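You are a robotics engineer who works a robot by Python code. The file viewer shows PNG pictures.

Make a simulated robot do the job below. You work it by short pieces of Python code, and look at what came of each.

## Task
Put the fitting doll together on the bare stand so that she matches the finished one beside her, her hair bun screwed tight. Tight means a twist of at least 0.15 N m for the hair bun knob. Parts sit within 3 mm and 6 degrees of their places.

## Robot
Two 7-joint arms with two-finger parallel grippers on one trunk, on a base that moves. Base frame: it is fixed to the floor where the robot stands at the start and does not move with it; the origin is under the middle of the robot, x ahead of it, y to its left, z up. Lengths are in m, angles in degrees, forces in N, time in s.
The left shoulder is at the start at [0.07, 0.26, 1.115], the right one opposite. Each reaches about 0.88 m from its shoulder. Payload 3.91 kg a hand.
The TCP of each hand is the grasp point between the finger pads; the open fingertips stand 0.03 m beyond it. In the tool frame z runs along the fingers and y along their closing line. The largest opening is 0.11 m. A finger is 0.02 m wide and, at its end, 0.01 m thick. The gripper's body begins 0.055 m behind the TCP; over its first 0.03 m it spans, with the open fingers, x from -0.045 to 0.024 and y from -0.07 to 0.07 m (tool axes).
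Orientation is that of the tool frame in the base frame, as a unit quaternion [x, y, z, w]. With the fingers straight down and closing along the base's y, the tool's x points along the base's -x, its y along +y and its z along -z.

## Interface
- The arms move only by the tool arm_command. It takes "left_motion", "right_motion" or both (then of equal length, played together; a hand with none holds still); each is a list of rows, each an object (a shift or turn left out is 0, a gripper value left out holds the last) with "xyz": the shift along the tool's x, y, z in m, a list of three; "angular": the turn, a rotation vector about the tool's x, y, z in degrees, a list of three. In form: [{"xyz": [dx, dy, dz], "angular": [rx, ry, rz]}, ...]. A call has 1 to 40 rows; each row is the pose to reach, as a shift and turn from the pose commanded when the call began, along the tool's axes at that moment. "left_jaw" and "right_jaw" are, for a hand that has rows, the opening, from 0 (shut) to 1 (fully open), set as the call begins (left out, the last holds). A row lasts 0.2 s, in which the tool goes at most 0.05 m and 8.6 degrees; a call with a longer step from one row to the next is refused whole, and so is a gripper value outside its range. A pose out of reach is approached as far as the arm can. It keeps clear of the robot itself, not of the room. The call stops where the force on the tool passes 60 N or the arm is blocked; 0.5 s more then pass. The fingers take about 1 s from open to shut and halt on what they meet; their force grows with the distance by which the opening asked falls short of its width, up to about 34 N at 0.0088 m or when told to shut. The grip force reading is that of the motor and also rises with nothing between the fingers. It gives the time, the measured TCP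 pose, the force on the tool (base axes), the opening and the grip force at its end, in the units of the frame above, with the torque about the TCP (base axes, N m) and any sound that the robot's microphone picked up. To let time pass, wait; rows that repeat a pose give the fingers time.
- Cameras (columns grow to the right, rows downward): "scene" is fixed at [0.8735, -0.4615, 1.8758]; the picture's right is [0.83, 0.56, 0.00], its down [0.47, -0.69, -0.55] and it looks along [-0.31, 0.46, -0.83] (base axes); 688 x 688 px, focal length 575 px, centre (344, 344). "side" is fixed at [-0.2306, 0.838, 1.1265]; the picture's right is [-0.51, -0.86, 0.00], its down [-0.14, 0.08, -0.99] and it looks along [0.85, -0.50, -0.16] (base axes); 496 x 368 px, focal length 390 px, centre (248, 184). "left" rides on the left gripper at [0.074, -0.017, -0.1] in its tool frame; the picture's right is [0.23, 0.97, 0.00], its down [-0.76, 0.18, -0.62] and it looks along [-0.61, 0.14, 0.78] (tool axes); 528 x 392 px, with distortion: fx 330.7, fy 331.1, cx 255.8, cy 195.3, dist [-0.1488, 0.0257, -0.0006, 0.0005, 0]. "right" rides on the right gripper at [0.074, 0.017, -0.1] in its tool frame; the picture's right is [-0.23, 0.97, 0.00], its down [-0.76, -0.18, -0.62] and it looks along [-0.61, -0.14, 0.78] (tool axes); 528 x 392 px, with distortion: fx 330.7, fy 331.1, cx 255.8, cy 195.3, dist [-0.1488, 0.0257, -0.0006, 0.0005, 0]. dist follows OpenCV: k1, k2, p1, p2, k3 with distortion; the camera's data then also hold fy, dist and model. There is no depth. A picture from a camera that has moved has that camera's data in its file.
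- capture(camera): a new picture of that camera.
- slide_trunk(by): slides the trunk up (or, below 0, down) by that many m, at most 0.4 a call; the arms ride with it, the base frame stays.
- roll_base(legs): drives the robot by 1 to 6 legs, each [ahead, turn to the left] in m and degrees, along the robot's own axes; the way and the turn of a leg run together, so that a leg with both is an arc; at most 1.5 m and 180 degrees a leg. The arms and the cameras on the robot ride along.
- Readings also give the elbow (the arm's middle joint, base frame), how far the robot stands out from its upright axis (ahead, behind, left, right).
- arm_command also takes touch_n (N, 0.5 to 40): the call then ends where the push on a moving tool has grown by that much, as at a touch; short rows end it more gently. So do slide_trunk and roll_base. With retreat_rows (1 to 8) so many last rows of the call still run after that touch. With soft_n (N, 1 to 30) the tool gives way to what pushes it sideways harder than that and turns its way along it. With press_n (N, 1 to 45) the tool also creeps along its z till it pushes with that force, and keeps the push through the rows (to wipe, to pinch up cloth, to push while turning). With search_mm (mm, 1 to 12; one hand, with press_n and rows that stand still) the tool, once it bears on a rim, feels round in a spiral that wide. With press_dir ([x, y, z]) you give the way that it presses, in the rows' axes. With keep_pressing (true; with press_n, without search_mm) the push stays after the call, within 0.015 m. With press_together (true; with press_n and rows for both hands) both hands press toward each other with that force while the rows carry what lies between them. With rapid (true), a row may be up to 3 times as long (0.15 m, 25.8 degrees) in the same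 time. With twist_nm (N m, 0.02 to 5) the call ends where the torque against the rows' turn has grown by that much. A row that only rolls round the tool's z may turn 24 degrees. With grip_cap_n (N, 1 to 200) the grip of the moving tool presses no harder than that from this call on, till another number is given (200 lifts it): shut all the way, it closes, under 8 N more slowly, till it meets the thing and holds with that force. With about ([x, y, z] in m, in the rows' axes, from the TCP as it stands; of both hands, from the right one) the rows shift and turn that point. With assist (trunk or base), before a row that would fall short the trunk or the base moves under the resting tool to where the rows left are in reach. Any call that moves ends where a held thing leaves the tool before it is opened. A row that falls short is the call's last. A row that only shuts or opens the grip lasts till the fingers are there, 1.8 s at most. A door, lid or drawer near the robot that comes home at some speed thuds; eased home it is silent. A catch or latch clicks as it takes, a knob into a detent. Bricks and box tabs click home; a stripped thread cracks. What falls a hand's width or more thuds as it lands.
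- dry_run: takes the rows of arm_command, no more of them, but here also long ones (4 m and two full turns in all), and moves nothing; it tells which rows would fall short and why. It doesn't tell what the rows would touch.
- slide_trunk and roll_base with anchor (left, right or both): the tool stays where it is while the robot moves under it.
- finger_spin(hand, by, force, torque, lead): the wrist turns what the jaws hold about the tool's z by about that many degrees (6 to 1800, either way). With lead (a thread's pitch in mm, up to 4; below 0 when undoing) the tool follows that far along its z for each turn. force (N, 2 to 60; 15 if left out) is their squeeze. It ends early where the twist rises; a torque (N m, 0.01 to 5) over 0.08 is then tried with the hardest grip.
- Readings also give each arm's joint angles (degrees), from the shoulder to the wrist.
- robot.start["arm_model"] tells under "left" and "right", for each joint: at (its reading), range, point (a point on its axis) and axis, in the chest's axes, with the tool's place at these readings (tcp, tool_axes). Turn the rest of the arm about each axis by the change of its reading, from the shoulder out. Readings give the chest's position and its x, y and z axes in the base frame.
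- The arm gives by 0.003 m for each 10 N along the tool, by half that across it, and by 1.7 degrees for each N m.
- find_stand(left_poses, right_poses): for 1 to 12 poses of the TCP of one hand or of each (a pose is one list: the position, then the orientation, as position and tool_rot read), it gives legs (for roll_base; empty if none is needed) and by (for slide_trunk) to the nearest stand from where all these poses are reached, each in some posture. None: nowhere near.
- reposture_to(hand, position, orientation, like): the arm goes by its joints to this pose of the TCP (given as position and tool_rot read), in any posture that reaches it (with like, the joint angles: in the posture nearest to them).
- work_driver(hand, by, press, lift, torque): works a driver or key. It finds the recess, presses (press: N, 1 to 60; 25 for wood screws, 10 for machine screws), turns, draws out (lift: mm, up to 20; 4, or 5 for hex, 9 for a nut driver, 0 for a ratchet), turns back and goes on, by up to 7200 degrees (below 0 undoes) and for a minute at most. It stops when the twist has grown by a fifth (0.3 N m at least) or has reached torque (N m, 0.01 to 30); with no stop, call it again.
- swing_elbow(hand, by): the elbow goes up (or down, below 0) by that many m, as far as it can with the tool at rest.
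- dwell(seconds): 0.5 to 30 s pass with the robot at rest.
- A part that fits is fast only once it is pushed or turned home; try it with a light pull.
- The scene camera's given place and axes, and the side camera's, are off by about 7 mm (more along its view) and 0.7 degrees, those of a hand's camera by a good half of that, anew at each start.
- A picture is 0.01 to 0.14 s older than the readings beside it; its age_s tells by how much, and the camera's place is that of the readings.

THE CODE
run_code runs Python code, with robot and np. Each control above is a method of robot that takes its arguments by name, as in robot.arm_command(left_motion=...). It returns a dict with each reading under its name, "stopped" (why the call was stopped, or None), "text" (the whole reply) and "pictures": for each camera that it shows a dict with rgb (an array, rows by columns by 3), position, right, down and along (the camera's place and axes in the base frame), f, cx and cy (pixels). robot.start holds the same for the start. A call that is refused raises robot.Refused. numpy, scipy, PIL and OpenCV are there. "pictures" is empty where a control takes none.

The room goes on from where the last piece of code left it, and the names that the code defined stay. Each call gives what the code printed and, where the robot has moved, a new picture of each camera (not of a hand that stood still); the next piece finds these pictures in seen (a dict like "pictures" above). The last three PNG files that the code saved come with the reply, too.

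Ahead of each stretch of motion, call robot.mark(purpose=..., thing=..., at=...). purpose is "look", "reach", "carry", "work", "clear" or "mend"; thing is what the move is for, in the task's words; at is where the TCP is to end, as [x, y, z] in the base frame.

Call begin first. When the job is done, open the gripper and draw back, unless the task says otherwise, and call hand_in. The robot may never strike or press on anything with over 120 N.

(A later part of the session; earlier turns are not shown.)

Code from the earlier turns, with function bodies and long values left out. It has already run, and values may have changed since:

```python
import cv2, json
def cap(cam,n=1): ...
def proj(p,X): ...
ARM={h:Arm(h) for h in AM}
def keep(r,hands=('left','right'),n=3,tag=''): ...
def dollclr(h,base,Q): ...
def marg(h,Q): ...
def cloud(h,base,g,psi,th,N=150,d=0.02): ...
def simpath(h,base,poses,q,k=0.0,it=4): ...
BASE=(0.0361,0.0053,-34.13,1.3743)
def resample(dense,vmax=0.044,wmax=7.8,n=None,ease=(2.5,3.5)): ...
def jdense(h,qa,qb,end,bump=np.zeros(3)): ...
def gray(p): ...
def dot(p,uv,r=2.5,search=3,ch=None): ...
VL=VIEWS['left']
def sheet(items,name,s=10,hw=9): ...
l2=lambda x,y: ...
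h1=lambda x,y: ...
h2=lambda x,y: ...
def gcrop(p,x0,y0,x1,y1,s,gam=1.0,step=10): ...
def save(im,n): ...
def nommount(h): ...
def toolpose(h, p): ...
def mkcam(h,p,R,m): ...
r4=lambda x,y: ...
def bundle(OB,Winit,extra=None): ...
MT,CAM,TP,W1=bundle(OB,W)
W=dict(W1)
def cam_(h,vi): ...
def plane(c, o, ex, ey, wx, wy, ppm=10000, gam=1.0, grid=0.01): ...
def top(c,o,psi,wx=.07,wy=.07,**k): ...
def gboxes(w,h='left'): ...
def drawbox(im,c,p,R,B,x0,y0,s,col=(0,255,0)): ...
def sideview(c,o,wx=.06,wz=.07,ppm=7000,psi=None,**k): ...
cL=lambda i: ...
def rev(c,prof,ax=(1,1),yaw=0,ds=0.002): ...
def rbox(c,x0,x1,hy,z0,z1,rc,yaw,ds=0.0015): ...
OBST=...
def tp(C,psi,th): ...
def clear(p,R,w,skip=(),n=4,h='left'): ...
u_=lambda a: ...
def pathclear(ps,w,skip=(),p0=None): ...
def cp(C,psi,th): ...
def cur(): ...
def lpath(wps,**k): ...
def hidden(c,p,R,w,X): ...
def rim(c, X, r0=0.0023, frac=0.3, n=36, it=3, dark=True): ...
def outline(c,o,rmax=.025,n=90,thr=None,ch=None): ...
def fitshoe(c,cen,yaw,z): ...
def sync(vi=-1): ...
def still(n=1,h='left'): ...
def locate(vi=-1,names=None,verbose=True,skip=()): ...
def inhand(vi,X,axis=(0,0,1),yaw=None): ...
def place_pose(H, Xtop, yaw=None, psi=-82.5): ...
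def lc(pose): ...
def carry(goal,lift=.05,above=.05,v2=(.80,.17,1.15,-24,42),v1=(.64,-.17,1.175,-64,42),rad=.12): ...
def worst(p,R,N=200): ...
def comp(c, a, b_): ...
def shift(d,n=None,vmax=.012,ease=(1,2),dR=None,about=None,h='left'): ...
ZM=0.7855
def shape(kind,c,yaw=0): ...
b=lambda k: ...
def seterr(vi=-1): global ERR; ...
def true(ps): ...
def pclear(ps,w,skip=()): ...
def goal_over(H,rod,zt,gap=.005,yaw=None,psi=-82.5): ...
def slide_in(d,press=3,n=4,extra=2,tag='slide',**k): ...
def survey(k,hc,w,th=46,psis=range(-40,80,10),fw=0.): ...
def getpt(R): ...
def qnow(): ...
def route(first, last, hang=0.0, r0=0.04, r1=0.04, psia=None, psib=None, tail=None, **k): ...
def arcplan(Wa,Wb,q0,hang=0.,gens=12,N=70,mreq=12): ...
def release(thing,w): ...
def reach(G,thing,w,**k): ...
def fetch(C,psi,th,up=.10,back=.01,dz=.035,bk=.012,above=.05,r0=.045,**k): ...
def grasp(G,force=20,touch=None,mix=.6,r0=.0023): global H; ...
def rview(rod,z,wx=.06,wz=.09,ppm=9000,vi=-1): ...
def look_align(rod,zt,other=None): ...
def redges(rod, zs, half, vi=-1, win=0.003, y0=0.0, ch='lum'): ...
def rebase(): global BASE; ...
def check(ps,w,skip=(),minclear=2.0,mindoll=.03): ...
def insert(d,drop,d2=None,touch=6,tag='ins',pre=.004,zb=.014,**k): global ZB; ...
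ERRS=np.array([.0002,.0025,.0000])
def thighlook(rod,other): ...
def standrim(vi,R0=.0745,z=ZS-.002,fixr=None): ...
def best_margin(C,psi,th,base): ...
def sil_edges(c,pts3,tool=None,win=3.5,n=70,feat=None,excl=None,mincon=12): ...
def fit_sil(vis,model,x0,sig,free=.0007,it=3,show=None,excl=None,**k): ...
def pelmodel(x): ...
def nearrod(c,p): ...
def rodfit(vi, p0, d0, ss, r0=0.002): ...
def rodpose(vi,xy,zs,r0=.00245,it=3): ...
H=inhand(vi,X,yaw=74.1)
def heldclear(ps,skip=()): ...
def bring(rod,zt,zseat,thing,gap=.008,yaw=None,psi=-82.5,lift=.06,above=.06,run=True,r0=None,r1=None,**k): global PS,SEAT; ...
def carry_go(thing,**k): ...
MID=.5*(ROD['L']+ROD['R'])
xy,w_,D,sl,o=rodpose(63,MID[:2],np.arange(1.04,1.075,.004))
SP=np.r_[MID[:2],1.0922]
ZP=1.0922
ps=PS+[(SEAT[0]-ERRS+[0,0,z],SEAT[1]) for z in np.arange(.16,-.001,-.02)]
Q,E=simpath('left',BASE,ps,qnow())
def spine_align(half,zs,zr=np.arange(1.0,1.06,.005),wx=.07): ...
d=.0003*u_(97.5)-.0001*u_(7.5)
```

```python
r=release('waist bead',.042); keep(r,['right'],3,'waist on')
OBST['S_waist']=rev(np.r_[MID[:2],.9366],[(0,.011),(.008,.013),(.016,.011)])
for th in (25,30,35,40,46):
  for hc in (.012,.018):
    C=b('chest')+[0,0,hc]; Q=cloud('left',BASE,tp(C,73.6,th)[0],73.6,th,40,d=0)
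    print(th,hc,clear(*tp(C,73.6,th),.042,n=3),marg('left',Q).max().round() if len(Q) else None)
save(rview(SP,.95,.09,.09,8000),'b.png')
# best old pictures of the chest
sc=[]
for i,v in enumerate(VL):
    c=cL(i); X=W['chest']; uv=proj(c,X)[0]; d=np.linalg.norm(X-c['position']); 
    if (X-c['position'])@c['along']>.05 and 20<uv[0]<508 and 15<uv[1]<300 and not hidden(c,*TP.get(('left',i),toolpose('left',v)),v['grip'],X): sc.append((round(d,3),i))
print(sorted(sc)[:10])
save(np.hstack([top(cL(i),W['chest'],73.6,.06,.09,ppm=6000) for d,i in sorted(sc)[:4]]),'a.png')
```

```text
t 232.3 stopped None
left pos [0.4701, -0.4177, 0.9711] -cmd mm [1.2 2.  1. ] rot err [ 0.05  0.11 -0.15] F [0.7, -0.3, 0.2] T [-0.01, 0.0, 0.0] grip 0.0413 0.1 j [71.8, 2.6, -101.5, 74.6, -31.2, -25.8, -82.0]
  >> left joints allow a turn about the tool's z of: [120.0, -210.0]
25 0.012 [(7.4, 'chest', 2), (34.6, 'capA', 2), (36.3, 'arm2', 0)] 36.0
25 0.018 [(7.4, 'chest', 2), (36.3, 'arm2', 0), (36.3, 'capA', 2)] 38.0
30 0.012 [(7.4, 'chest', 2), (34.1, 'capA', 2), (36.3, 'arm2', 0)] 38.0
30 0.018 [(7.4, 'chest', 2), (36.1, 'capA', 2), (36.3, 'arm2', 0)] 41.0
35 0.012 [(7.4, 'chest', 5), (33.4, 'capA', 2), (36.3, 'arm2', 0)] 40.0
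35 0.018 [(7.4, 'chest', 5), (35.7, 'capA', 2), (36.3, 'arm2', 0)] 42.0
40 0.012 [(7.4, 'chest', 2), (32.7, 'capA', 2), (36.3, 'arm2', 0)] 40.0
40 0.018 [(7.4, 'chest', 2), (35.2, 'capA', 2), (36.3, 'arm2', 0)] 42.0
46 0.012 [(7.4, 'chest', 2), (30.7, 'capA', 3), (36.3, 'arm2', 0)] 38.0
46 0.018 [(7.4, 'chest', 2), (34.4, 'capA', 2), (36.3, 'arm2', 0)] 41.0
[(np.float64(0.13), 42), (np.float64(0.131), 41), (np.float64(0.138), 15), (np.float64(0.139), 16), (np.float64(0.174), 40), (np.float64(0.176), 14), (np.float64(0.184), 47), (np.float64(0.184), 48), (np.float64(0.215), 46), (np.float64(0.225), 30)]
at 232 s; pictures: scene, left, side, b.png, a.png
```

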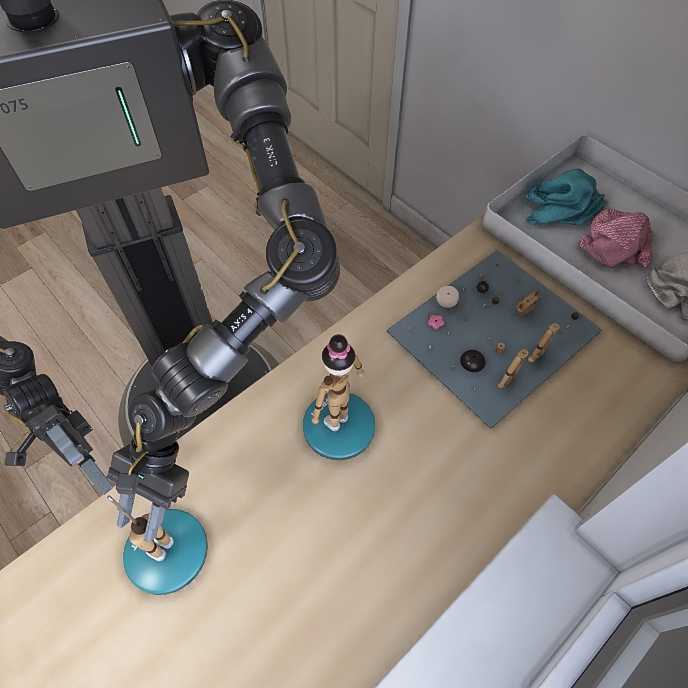

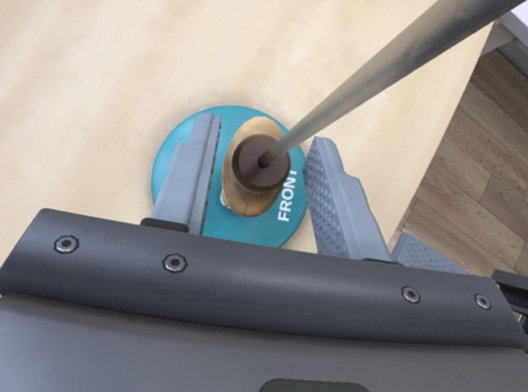

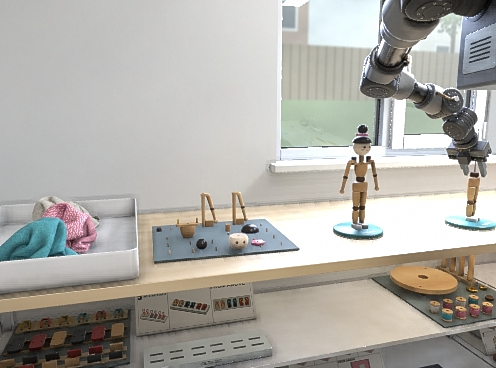

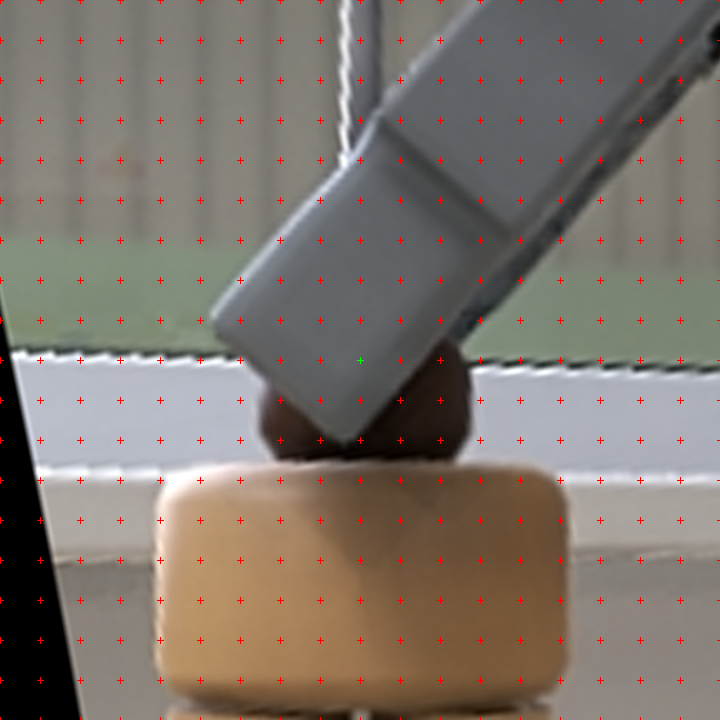

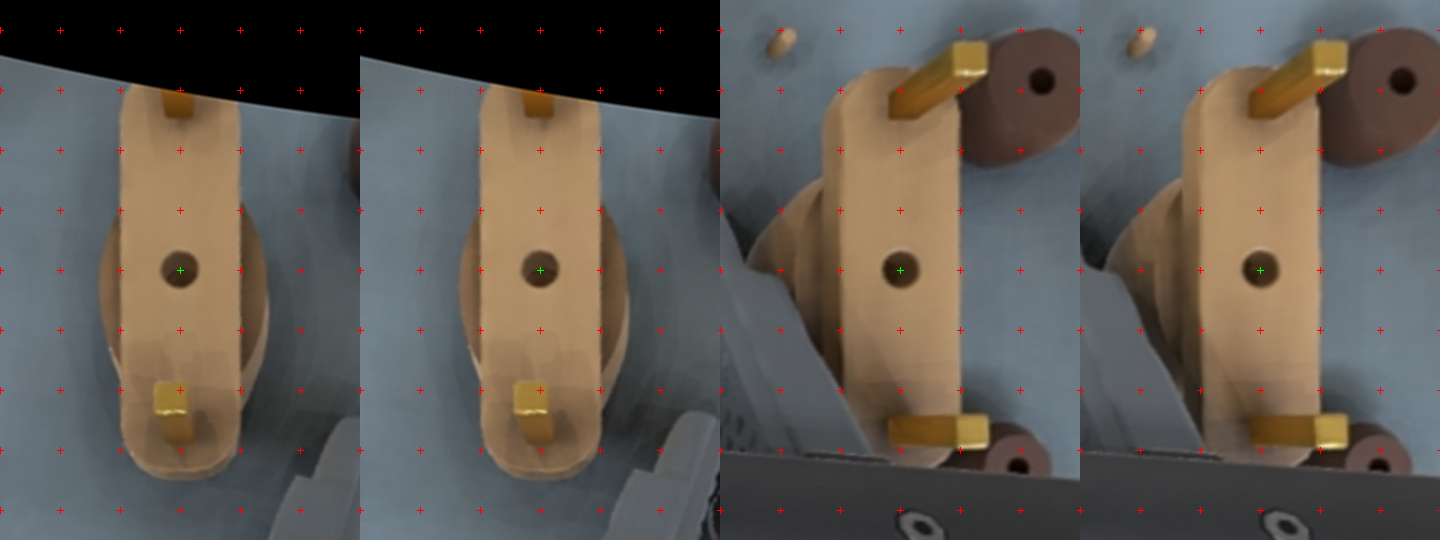

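```python
ERR=ERRS.copy()
G=dict(k='chest',C=b('chest')+[0,0,.014]+u_(73.6)*.002,psi=73.6,th=40,w=.042,yaw=73.6,fov=.09)
ok=reach(G,'chest',.042,up=.12,back=.05,dz=.055,bk=.012,above=.05)
if ok:
    c=cam_('left',len(VL)-1); save(top(c,W['chest'],73.6,.09,.1,ppm=8000),'a.png')
```

```text
arc [  0.64  -0.15   1.15 -44.84  46.09   0.77   0.11   1.12 -18.56  36.83] cost 1.12 pen 0.0
33 rows; margin 11.0 err 0.0 doll: arm 0.086 hand 64.9 end [  60.   55. -104.   45.  -60.  -26.   16.] [((9.6, 5), 'S_waist'), ((15.0, 5), 'S_pelvis'), ((26.0, 5), 'chest'), ((39.1, 5), 'rodL')] every row is in reach
t 239.4 stopped None
left pos [0.7909, 0.414, 0.8841] -cmd mm [ 0.9  1.7 -0. ] rot err [-0.23  0.02 -0.22] F [-0.2, 0.4, 0.1] T [-0.02, 0.01, 0.0] grip 0.0413 0.1 j [61.4, 56.1, -105.3, 46.5, -60.1, -25.1, 16.2]
  >> left joints allow a turn about the tool's z of: [210.0, -360.0]
view 70 shift [ 0.3 -0.5 -0. ] [-0. -0. -0.] true-cmd [0.6 2.3 0.4] [-0.27 -0.01 -0.42] {'chest': [0.0, 0.0]}
at 239 s; pictures: scene, left, side, a.png
```

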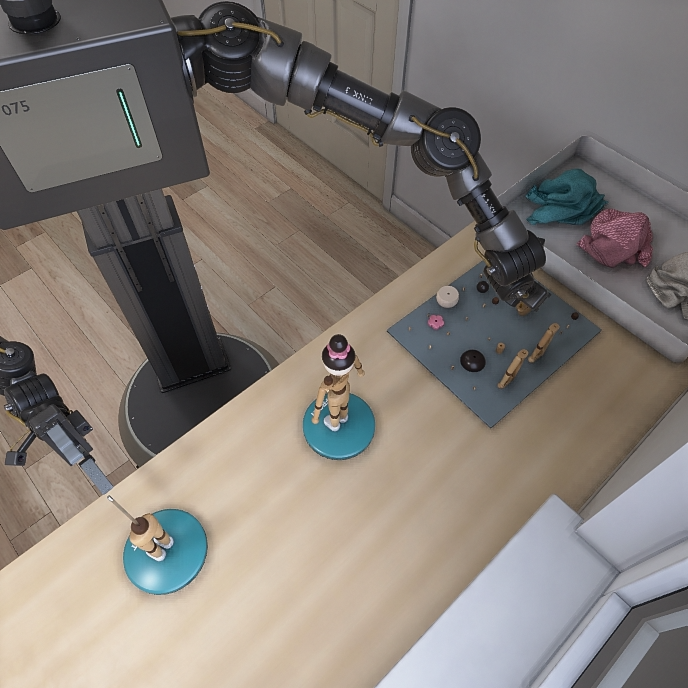

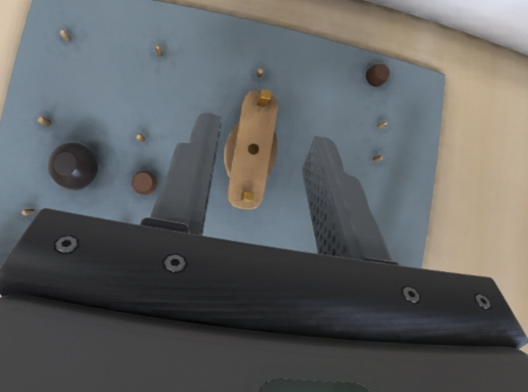

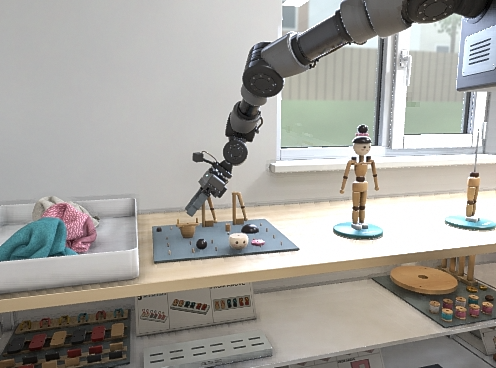

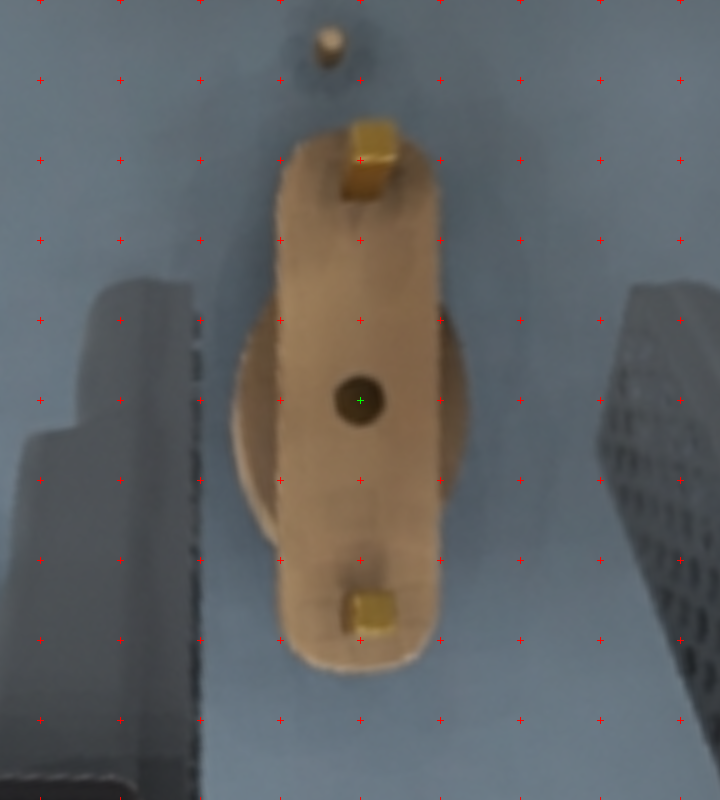

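```python
ok=grasp(G,force=20,r0=.003); print(ok,H)
```

```text
7 [((7.2, 2), 'chest'), ((34.6, 2), 'capA'), ((36.2, 0), 'arm2'), ((37.9, 2), 'pB')]
t 241.3 stopped None
left pos [0.7939, 0.4267, 0.8273] -cmd mm [ 0.6  2.8 -1.5] rot err [-0.23  0.02 -0.22] F [-0.8, -0.1, -0.5] T [0.0, 0.03, 0.01] grip 0.0413 0.2 j [51.4, 43.6, -106.5, 19.4, -50.3, -12.6, 8.2]
  >> left joints allow a turn about the tool's z of: [210.0, -360.0]
view 71 shift [0. 0. 0.] [0. 0. 0.] true-cmd [ 0.6  3.3 -1.2] [-0.34 -0.01 -0.31] {}
t 242.5 stopped None
left pos [0.7943, 0.4267, 0.8272] -cmd mm [ 1.   2.8 -1.6] rot err [-0.3   0.05 -0.04] F [-0.2, 0.2, 0.3] T [0.02, 0.03, 0.0] grip 0.0294 20.1 j [51.2, 43.1, -106.5, 18.1, -50.3, -12.1, 7.8]
  >> left joints allow a turn about the tool's z of: [210.0, -360.0]
view 72 shift [0. 0. 0.] [0. 0. 0.] true-cmd [ 1.   3.3 -1.3] [-0.34 -0.   -0.26] {}
bore moved [0.59 0.99 0.  ] r 3.22 0.03
True {'top': array([0.0077, 0.0001, 0.0061]), 'axis': array([ 0.6384,  0.0018, -0.7697]), 'fwd': array([ 0.7697, -0.0044,  0.6384]), 'len': np.float64(0.042205611669361875), 'k': 'chest', 'w': 0.0294}
at 243 s; pictures: scene, left, side, c.png
```

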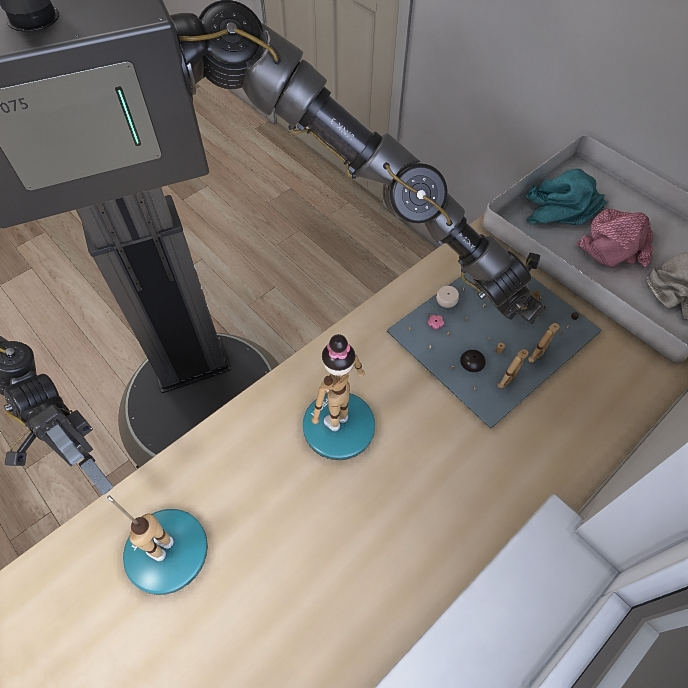

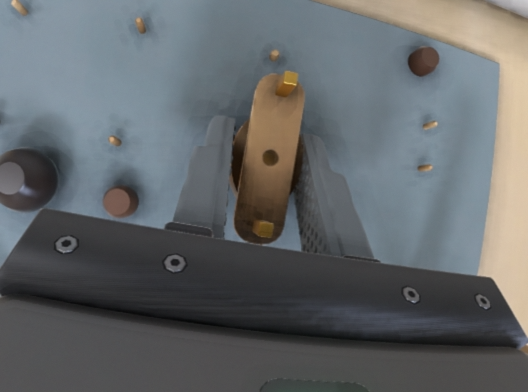

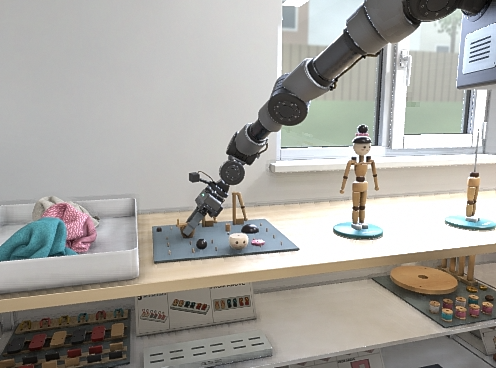

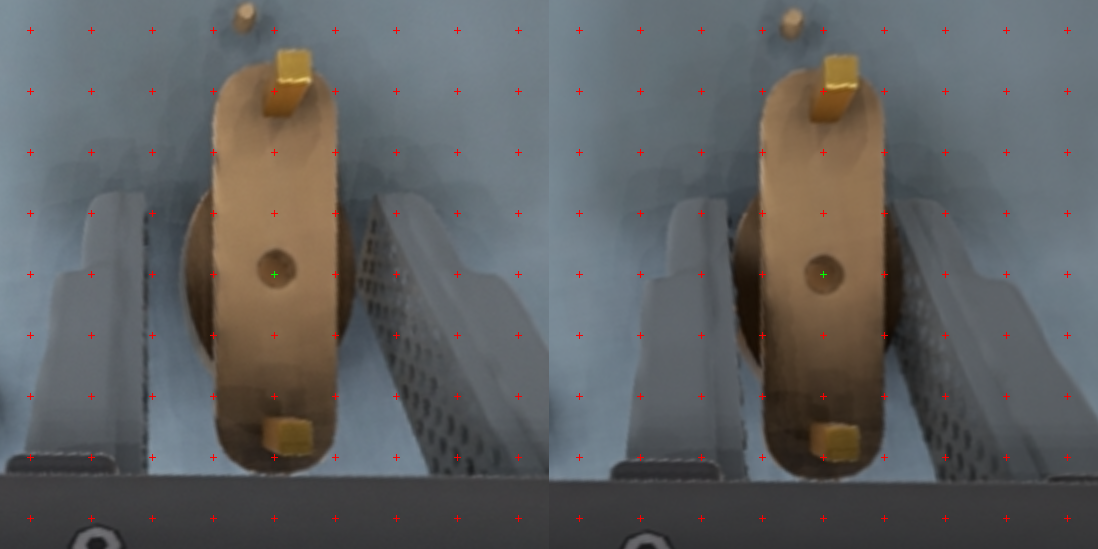

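```python
p,R=TP['left',72]; H['pts']=(shape('chest',np.r_[(p+R@H['top'])[:2],ZM],73.6)-p)@R
ok=bring(SP,ZP,.9526,'chest',gap=.008,yaw=277.5,lift=.11,r0=.06,above=.05,r1=.025,run=False,mreq=15)
ps=PS+[(SEAT[0]-ERRS+[0,0,z],SEAT[1]) for z in np.arange(.14,-.001,-.02)]
Q,E=simpath('left',BASE,ps,qnow()); print(np.degrees(Q[-1]).round(),dollclr('left',BASE,Q).min().round(3),marg('left',Q).round())
if check(PS,H['w']) and marg('left',Q).min()>9 and heldclear(PS,skip=('S_pelvis',))[0][0]>15:
    carry_go('chest'); spine_align(.0125,[1.1035,1.106],wx=.09)
```

```text
seat [(14.3, 'S_waist', 2), (15.7, 'S_pelvis', 5), (50.1, 'rodR', 2), (50.9, 'rodL', 5)]
arc [  0.79   0.14   1.12 -15.44  35.94   0.65  -0.16   1.14 -49.    40.98] cost 1.17 pen 0.0
held [(np.float64(11.6), 'S_pelvis'), (np.float64(42.2), 'p4'), (np.float64(51.6), 'capA'), (np.float64(59.1), 'pB'), (1000000000.0, 'S_kneeL'), (1000000000.0, 'S_kneeR')]
34 rows; margin 14.0 err 0.0 doll: arm 0.119 hand 75.6 end [ 91.   3. -95.  86. -51. -20. -62.] [((23.7, 5), 'S_pelvis'), ((36.2, 0), 'arm2'), ((38.2, 0), 'post2'), ((44.1, 2), 'capA')] every row is in reach
NOT RUN
[  76.    2. -104.   76.  -34.  -24.  -76.] 0.108 [25. 28. 22. 15. 15. 16. 15. 14. 14. 14. 15. 16. 17. 18. 20. 20. 19. 18. 17. 17. 17. 18. 18. 19. 20. 21. 22. 23. 25. 27. 27. 26. 26. 26. 26. 26. 26. 26. 26.
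 25. 25. 25.]
34 rows; margin 14.0 err 0.0 doll: arm 0.119 hand 75.6 end [ 91.   3. -95.  86. -51. -20. -62.] [((23.7, 5), 'S_pelvis'), ((36.2, 0), 'arm2'), ((38.2, 0), 'post2'), ((44.1, 2), 'capA')] every row is in reach
t 249.8 stopped None
left pos [0.4711, -0.4195, 1.1433] -cmd mm [2.  1.5 1.1] rot err [0.05 0.11 0.01] F [0.1, 0.1, -0.1] T [0.01, -0.01, -0.03] grip 0.0294 20.0 j [90.6, 3.5, -93.8, 85.7, -51.7, -19.7, -62.3]
  >> left joints allow a turn about the tool's z of: [140.0, -260.0]
bottom-tip by readings [ 1.1 -1.3  8.7] axis [ 0.0034 -0.0006  1.    ]
[[ 1.104  0.199 29.944]
 [ 1.106  1.706 26.721]] [[ 1.06  -0.616  3.893]
 [ 1.07   0.71   3.523]
 [ 1.078  0.697  3.432]]
spine seen at [-0.  0.] n [ 0.71 -0.7   0.  ] bottom-spine along n 1.69 w 5.86 [[0.0, 7.5], [-0.6, 6.2], [-0.6, 6.3], [-0.4, 5.9], [0.7, 6.2], [0.9, 4.7], [-0.0, 2.2], [-0.3, 2.8], [-0.0, 2.3], [0.3, 2.9], [-0.4, 5.9], [0.0, 6.5], [0.3, 7.1]]
stand (array([ 1.07, -1.43]), np.float64(74.8), 9, np.float64(0.15))
at 250 s; pictures: scene, left, side, b.png, a.png
```

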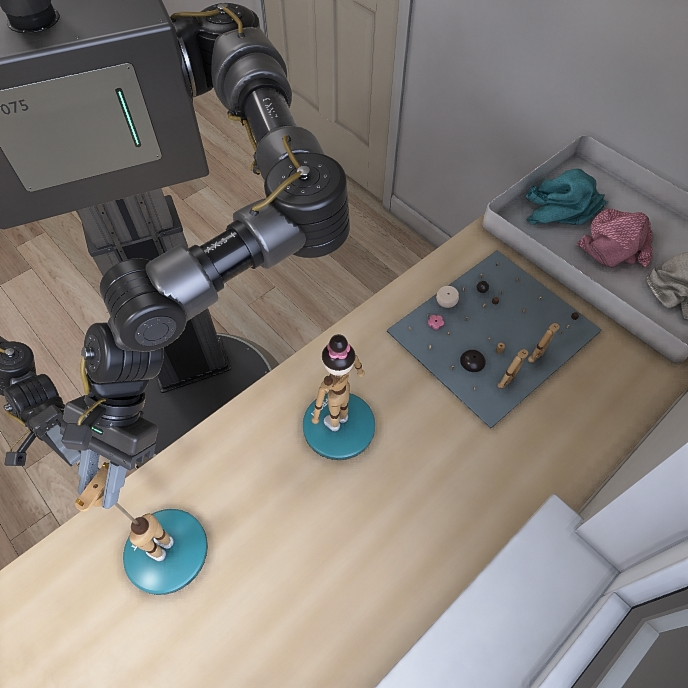

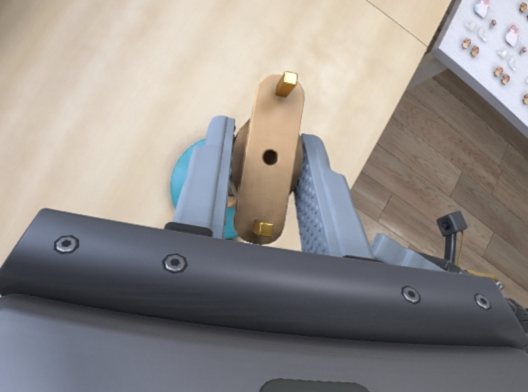

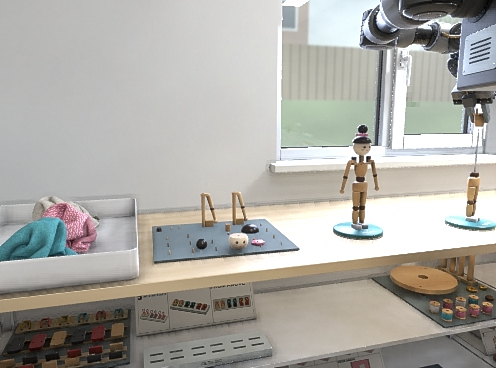

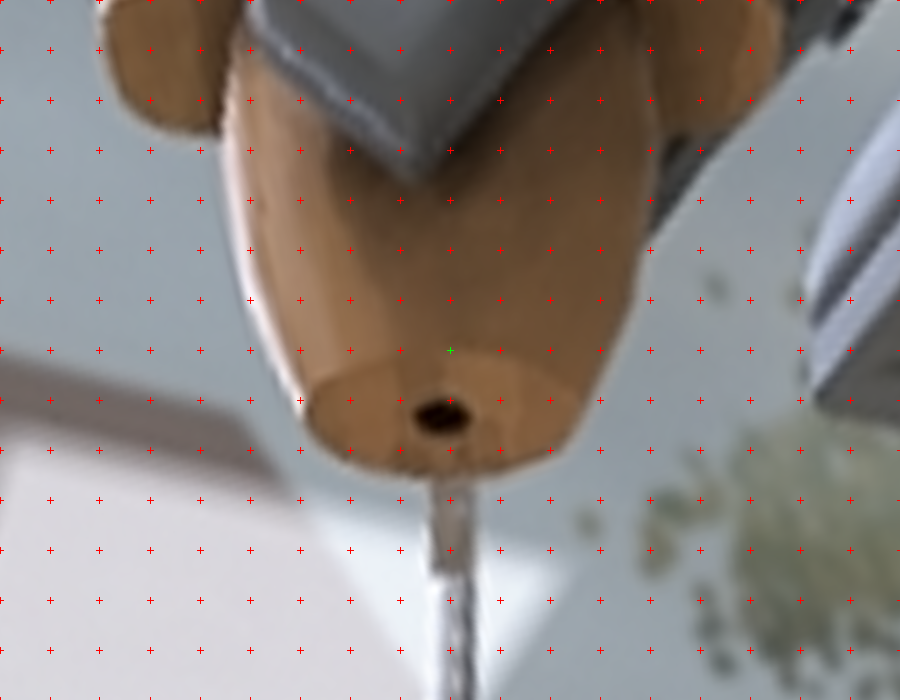

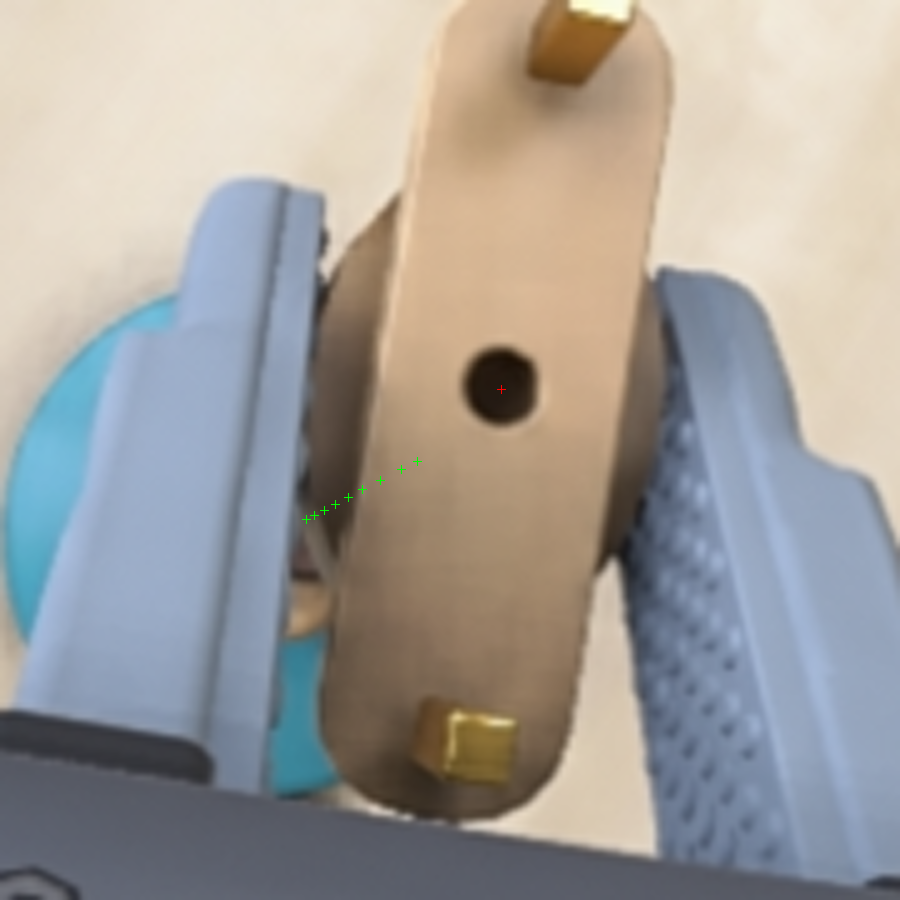

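```python
d=.0009*u_(97.5)-.0006*u_(7.5)
r=insert(d,.1490,d2=np.array([-.0006,.0006,0]),touch=6,pre=.003)
save(rview(SP,.98,.11,.11,7000),'b.png')
```

```text
t 256.7 stopped None
left pos [0.4685, -0.419, 0.996] -cmd mm [0.  1.4 2.8] rot err [-0.06 -0.08 -0.02] F [1.5, -1.5, 5.3] T [-0.1, -0.07, 0.0] grip 0.0294 20.2 j [76.6, 2.0, -103.6, 76.7, -34.2, -24.2, -75.7]
  >> left joints allow a turn about the tool's z of: [130.0, -230.0]
top [ 0.47   -0.4284  0.9964] bottom z 0.9542 axis [-0.0005  0.0025  1.    ]
yaw 277.4637228440953
at 257 s; pictures: scene, left, side, b.png
```

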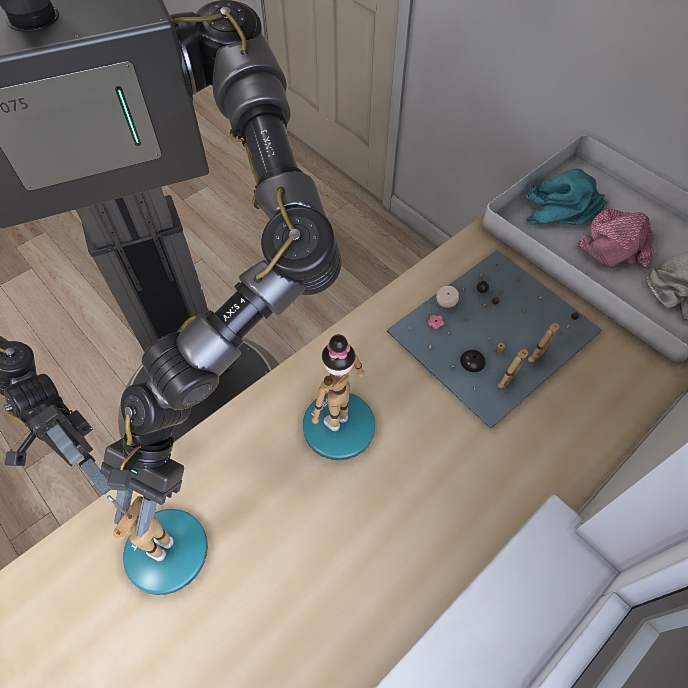

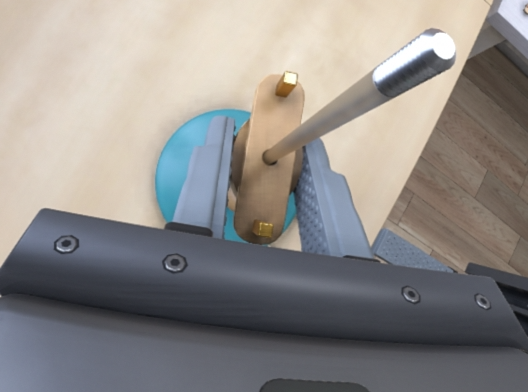

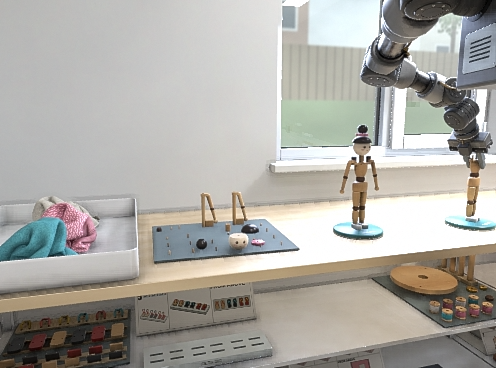

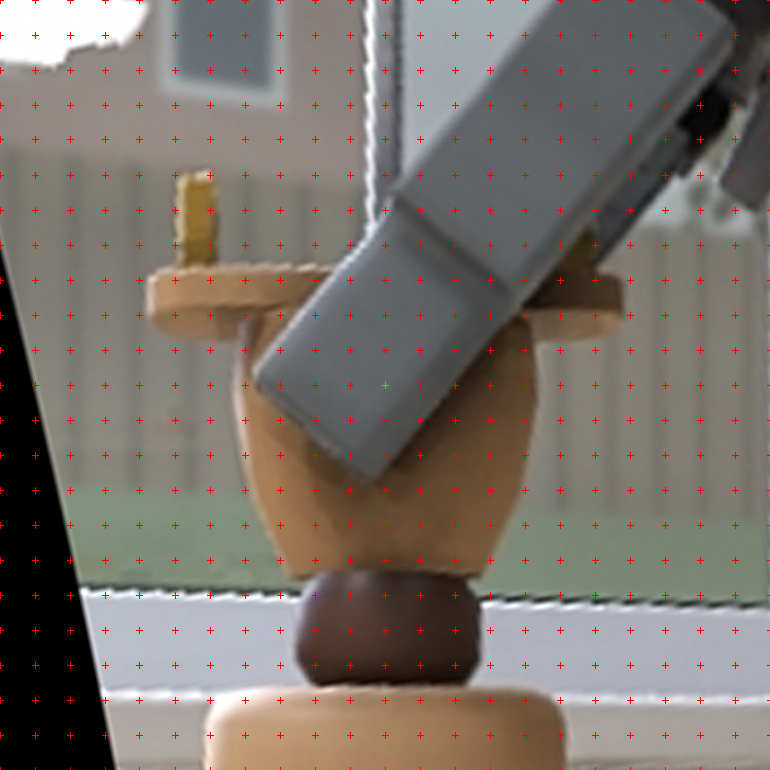

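```python
r=release('chest',.042); keep(r,['right'],3,'chest on')
OBST['S_chest']=shape('chest',np.r_[MID[:2],.953],97.5)
print(BASE, np.degrees(ARM['left'].lo).round() if hasattr(ARM['left'],'lo') else dir(ARM['left']))
save(rview(SP,.98,.11,.11,7000),'b.png')
def bestviews(X,n=8,ymax=300):
    sc=[]
    for i,v in enumerate(VL):
        c=cL(i); uv=proj(c,X)[0]; d=np.linalg.norm(X-c['position']); a=(X-c['position'])@c['along']
        if a>.05 and a/d>.65 and 15<uv[0]<513 and 10<uv[1]<ymax and not hidden(c,*TP.get(('left',i),toolpose('left',v)),v['grip'],X): sc.append((round(d,3),i,np.degrees(np.arcsin((c['position'][2]-X[2])/d)).round(),np.degrees(np.arctan2(*(c['position']-X)[1::-1])).round()))
    return sorted(sc)[:n]
print(bestviews(W['arm1'],14)); print(bestviews(W['arm2'],14))
```

```text
t 258.1 stopped None
left pos [0.4685, -0.4191, 0.9957] -cmd mm [0.  1.3 2.5] rot err [-0.06 -0.08 -0.02] F [-0.1, 0.6, 0.7] T [0.01, 0.0, -0.01] grip 0.0425 0.0 j [76.6, 2.0, -103.6, 76.7, -34.2, -24.2, -75.7]
  >> left joints allow a turn about the tool's z of: [130.0, -230.0]
(0.036, 0.0046, -34.12549054037715, 1.3684) ['A', 'P', 'R', '__class__', '__delattr__', '__dict__', '__dir__', '__doc__', '__eq__', '__firstlineno__', '__format__', '__ge__', '__getattribute__', '__getstate__', '__gt__', '__hash__', '__init__', '__init_subclass__', '__le__', '__lt__', '__module__', '__ne__', '__new__', '__reduce__', '__reduce_ex__', '__repr__', '__setattr__', '__sizeof__', '__static_attributes__', '__str__', '__subclasshook__', '__weakref__', 'fk', 'ik', 'lim', 'margin', 'q0', 't']
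[(np.float64(0.581), 3, np.float64(54.0), np.float64(-132.0)), (np.float64(0.597), 1, np.float64(52.0), np.float64(169.0)), (np.float64(0.655), 4, np.float64(59.0), np.float64(-132.0))]
[(np.float64(0.131), 40, np.float64(46.0), np.float64(165.0)), (np.float64(0.61), 1, np.float64(50.0), np.float64(-176.0)), (np.float64(0.707), 4, np.float64(52.0), np.float64(-126.0))]
at 258 s; pictures: scene, left, side, b.png
```

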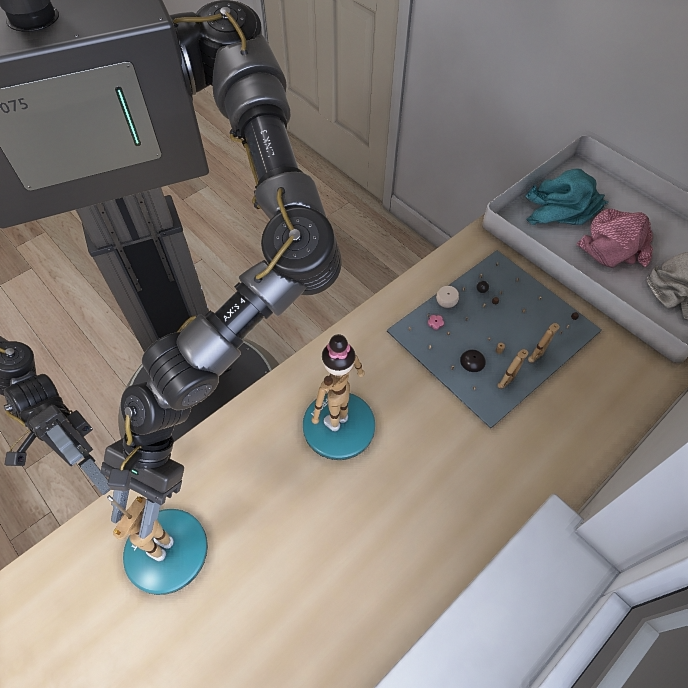

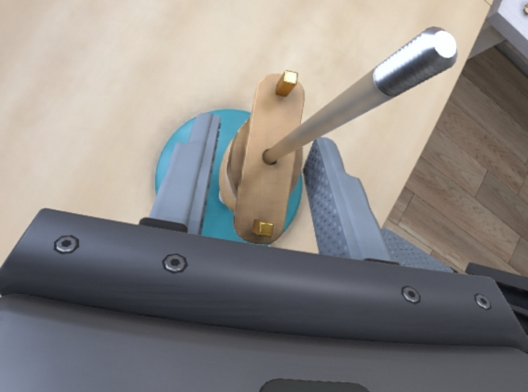

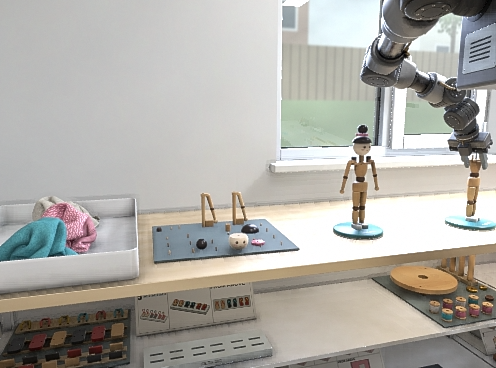

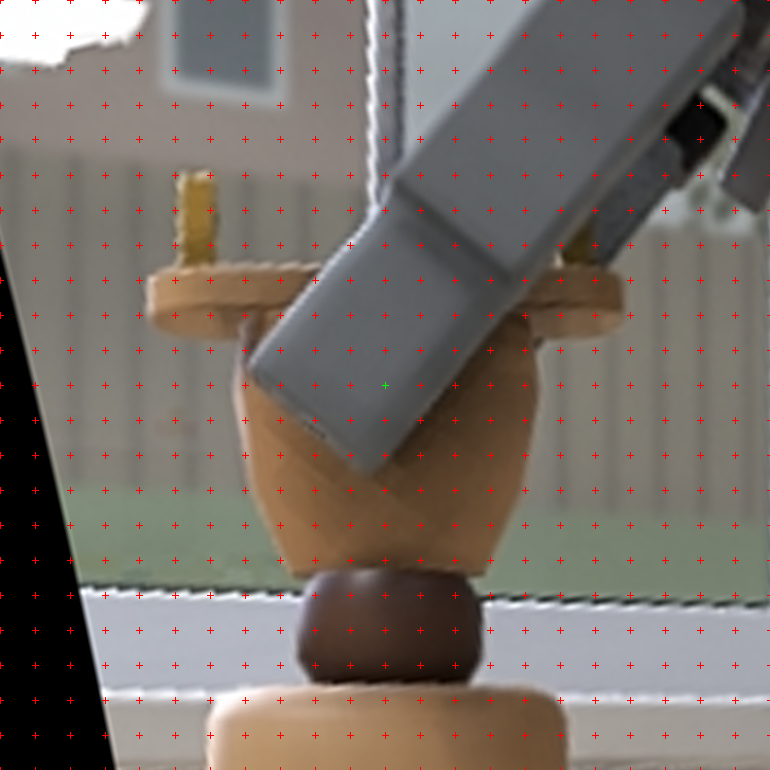

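```python
def bestviews(X,n=8,ymax=385,amin=.55):
    sc=[]
    for i,v in enumerate(VL):
        c=cL(i); uv=proj(c,X)[0]; d=np.linalg.norm(X-c['position']); a=(X-c['position'])@c['along']
        if a>.03 and a/d>amin and 3<uv[0]<525 and 3<uv[1]<ymax and not hidden(c,*TP.get(('left',i),toolpose('left',v)),v['grip'],X): sc.append((float(round(d,3)),i,int(np.degrees(np.arcsin((c['position'][2]-X[2])/d))),int(np.degrees(np.arctan2(*(c['position']-X)[1::-1])))))
    return sorted(sc)[:n]
for k in ('arm1','arm2'):
    print(k,bestviews(W[k],10)); print(bestviews(W[k]+u_(-106.5)*.025-[0,0,.04],10))
print(bestviews(W['dcapR'],6))
save(np.vstack([np.hstack([VL[i]['rgb'] for i in r_]) for r_ in ((40,14,46),(30,64,66))]),'a.png')
ss=cap('side',6); sc_=cap('scene',6)
save(np.hstack([gcrop(ss,190,180,260,240,10),gcrop(ss,335,120,395,180,10)]),'b.png')
save(np.hstack([gcrop(sc_,490,315,570,395,8),gcrop(sc_,300,345,380,425,8)]),'c.png')
```

```text
arm1 [(0.581, 3, 53, -131), (0.597, 1, 51, 169), (0.655, 4, 58, -132)]
[(0.108, 35, 51, -116), (0.108, 36, 51, -116), (0.137, 34, 58, -124), (0.601, 3, 57, -133), (0.628, 1, 54, 165), (0.679, 4, 61, -133)]
arm2 [(0.131, 40, 46, 165), (0.61, 1, 50, -175), (0.707, 4, 52, -126)]
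[(0.126, 42, 43, 150), (0.127, 41, 43, 150), (0.164, 40, 55, 149), (0.637, 1, 52, -179), (0.654, 3, 50, -127), (0.726, 4, 55, -127)]
[]
at 258 s; pictures: a.png, b.png, c.png
```

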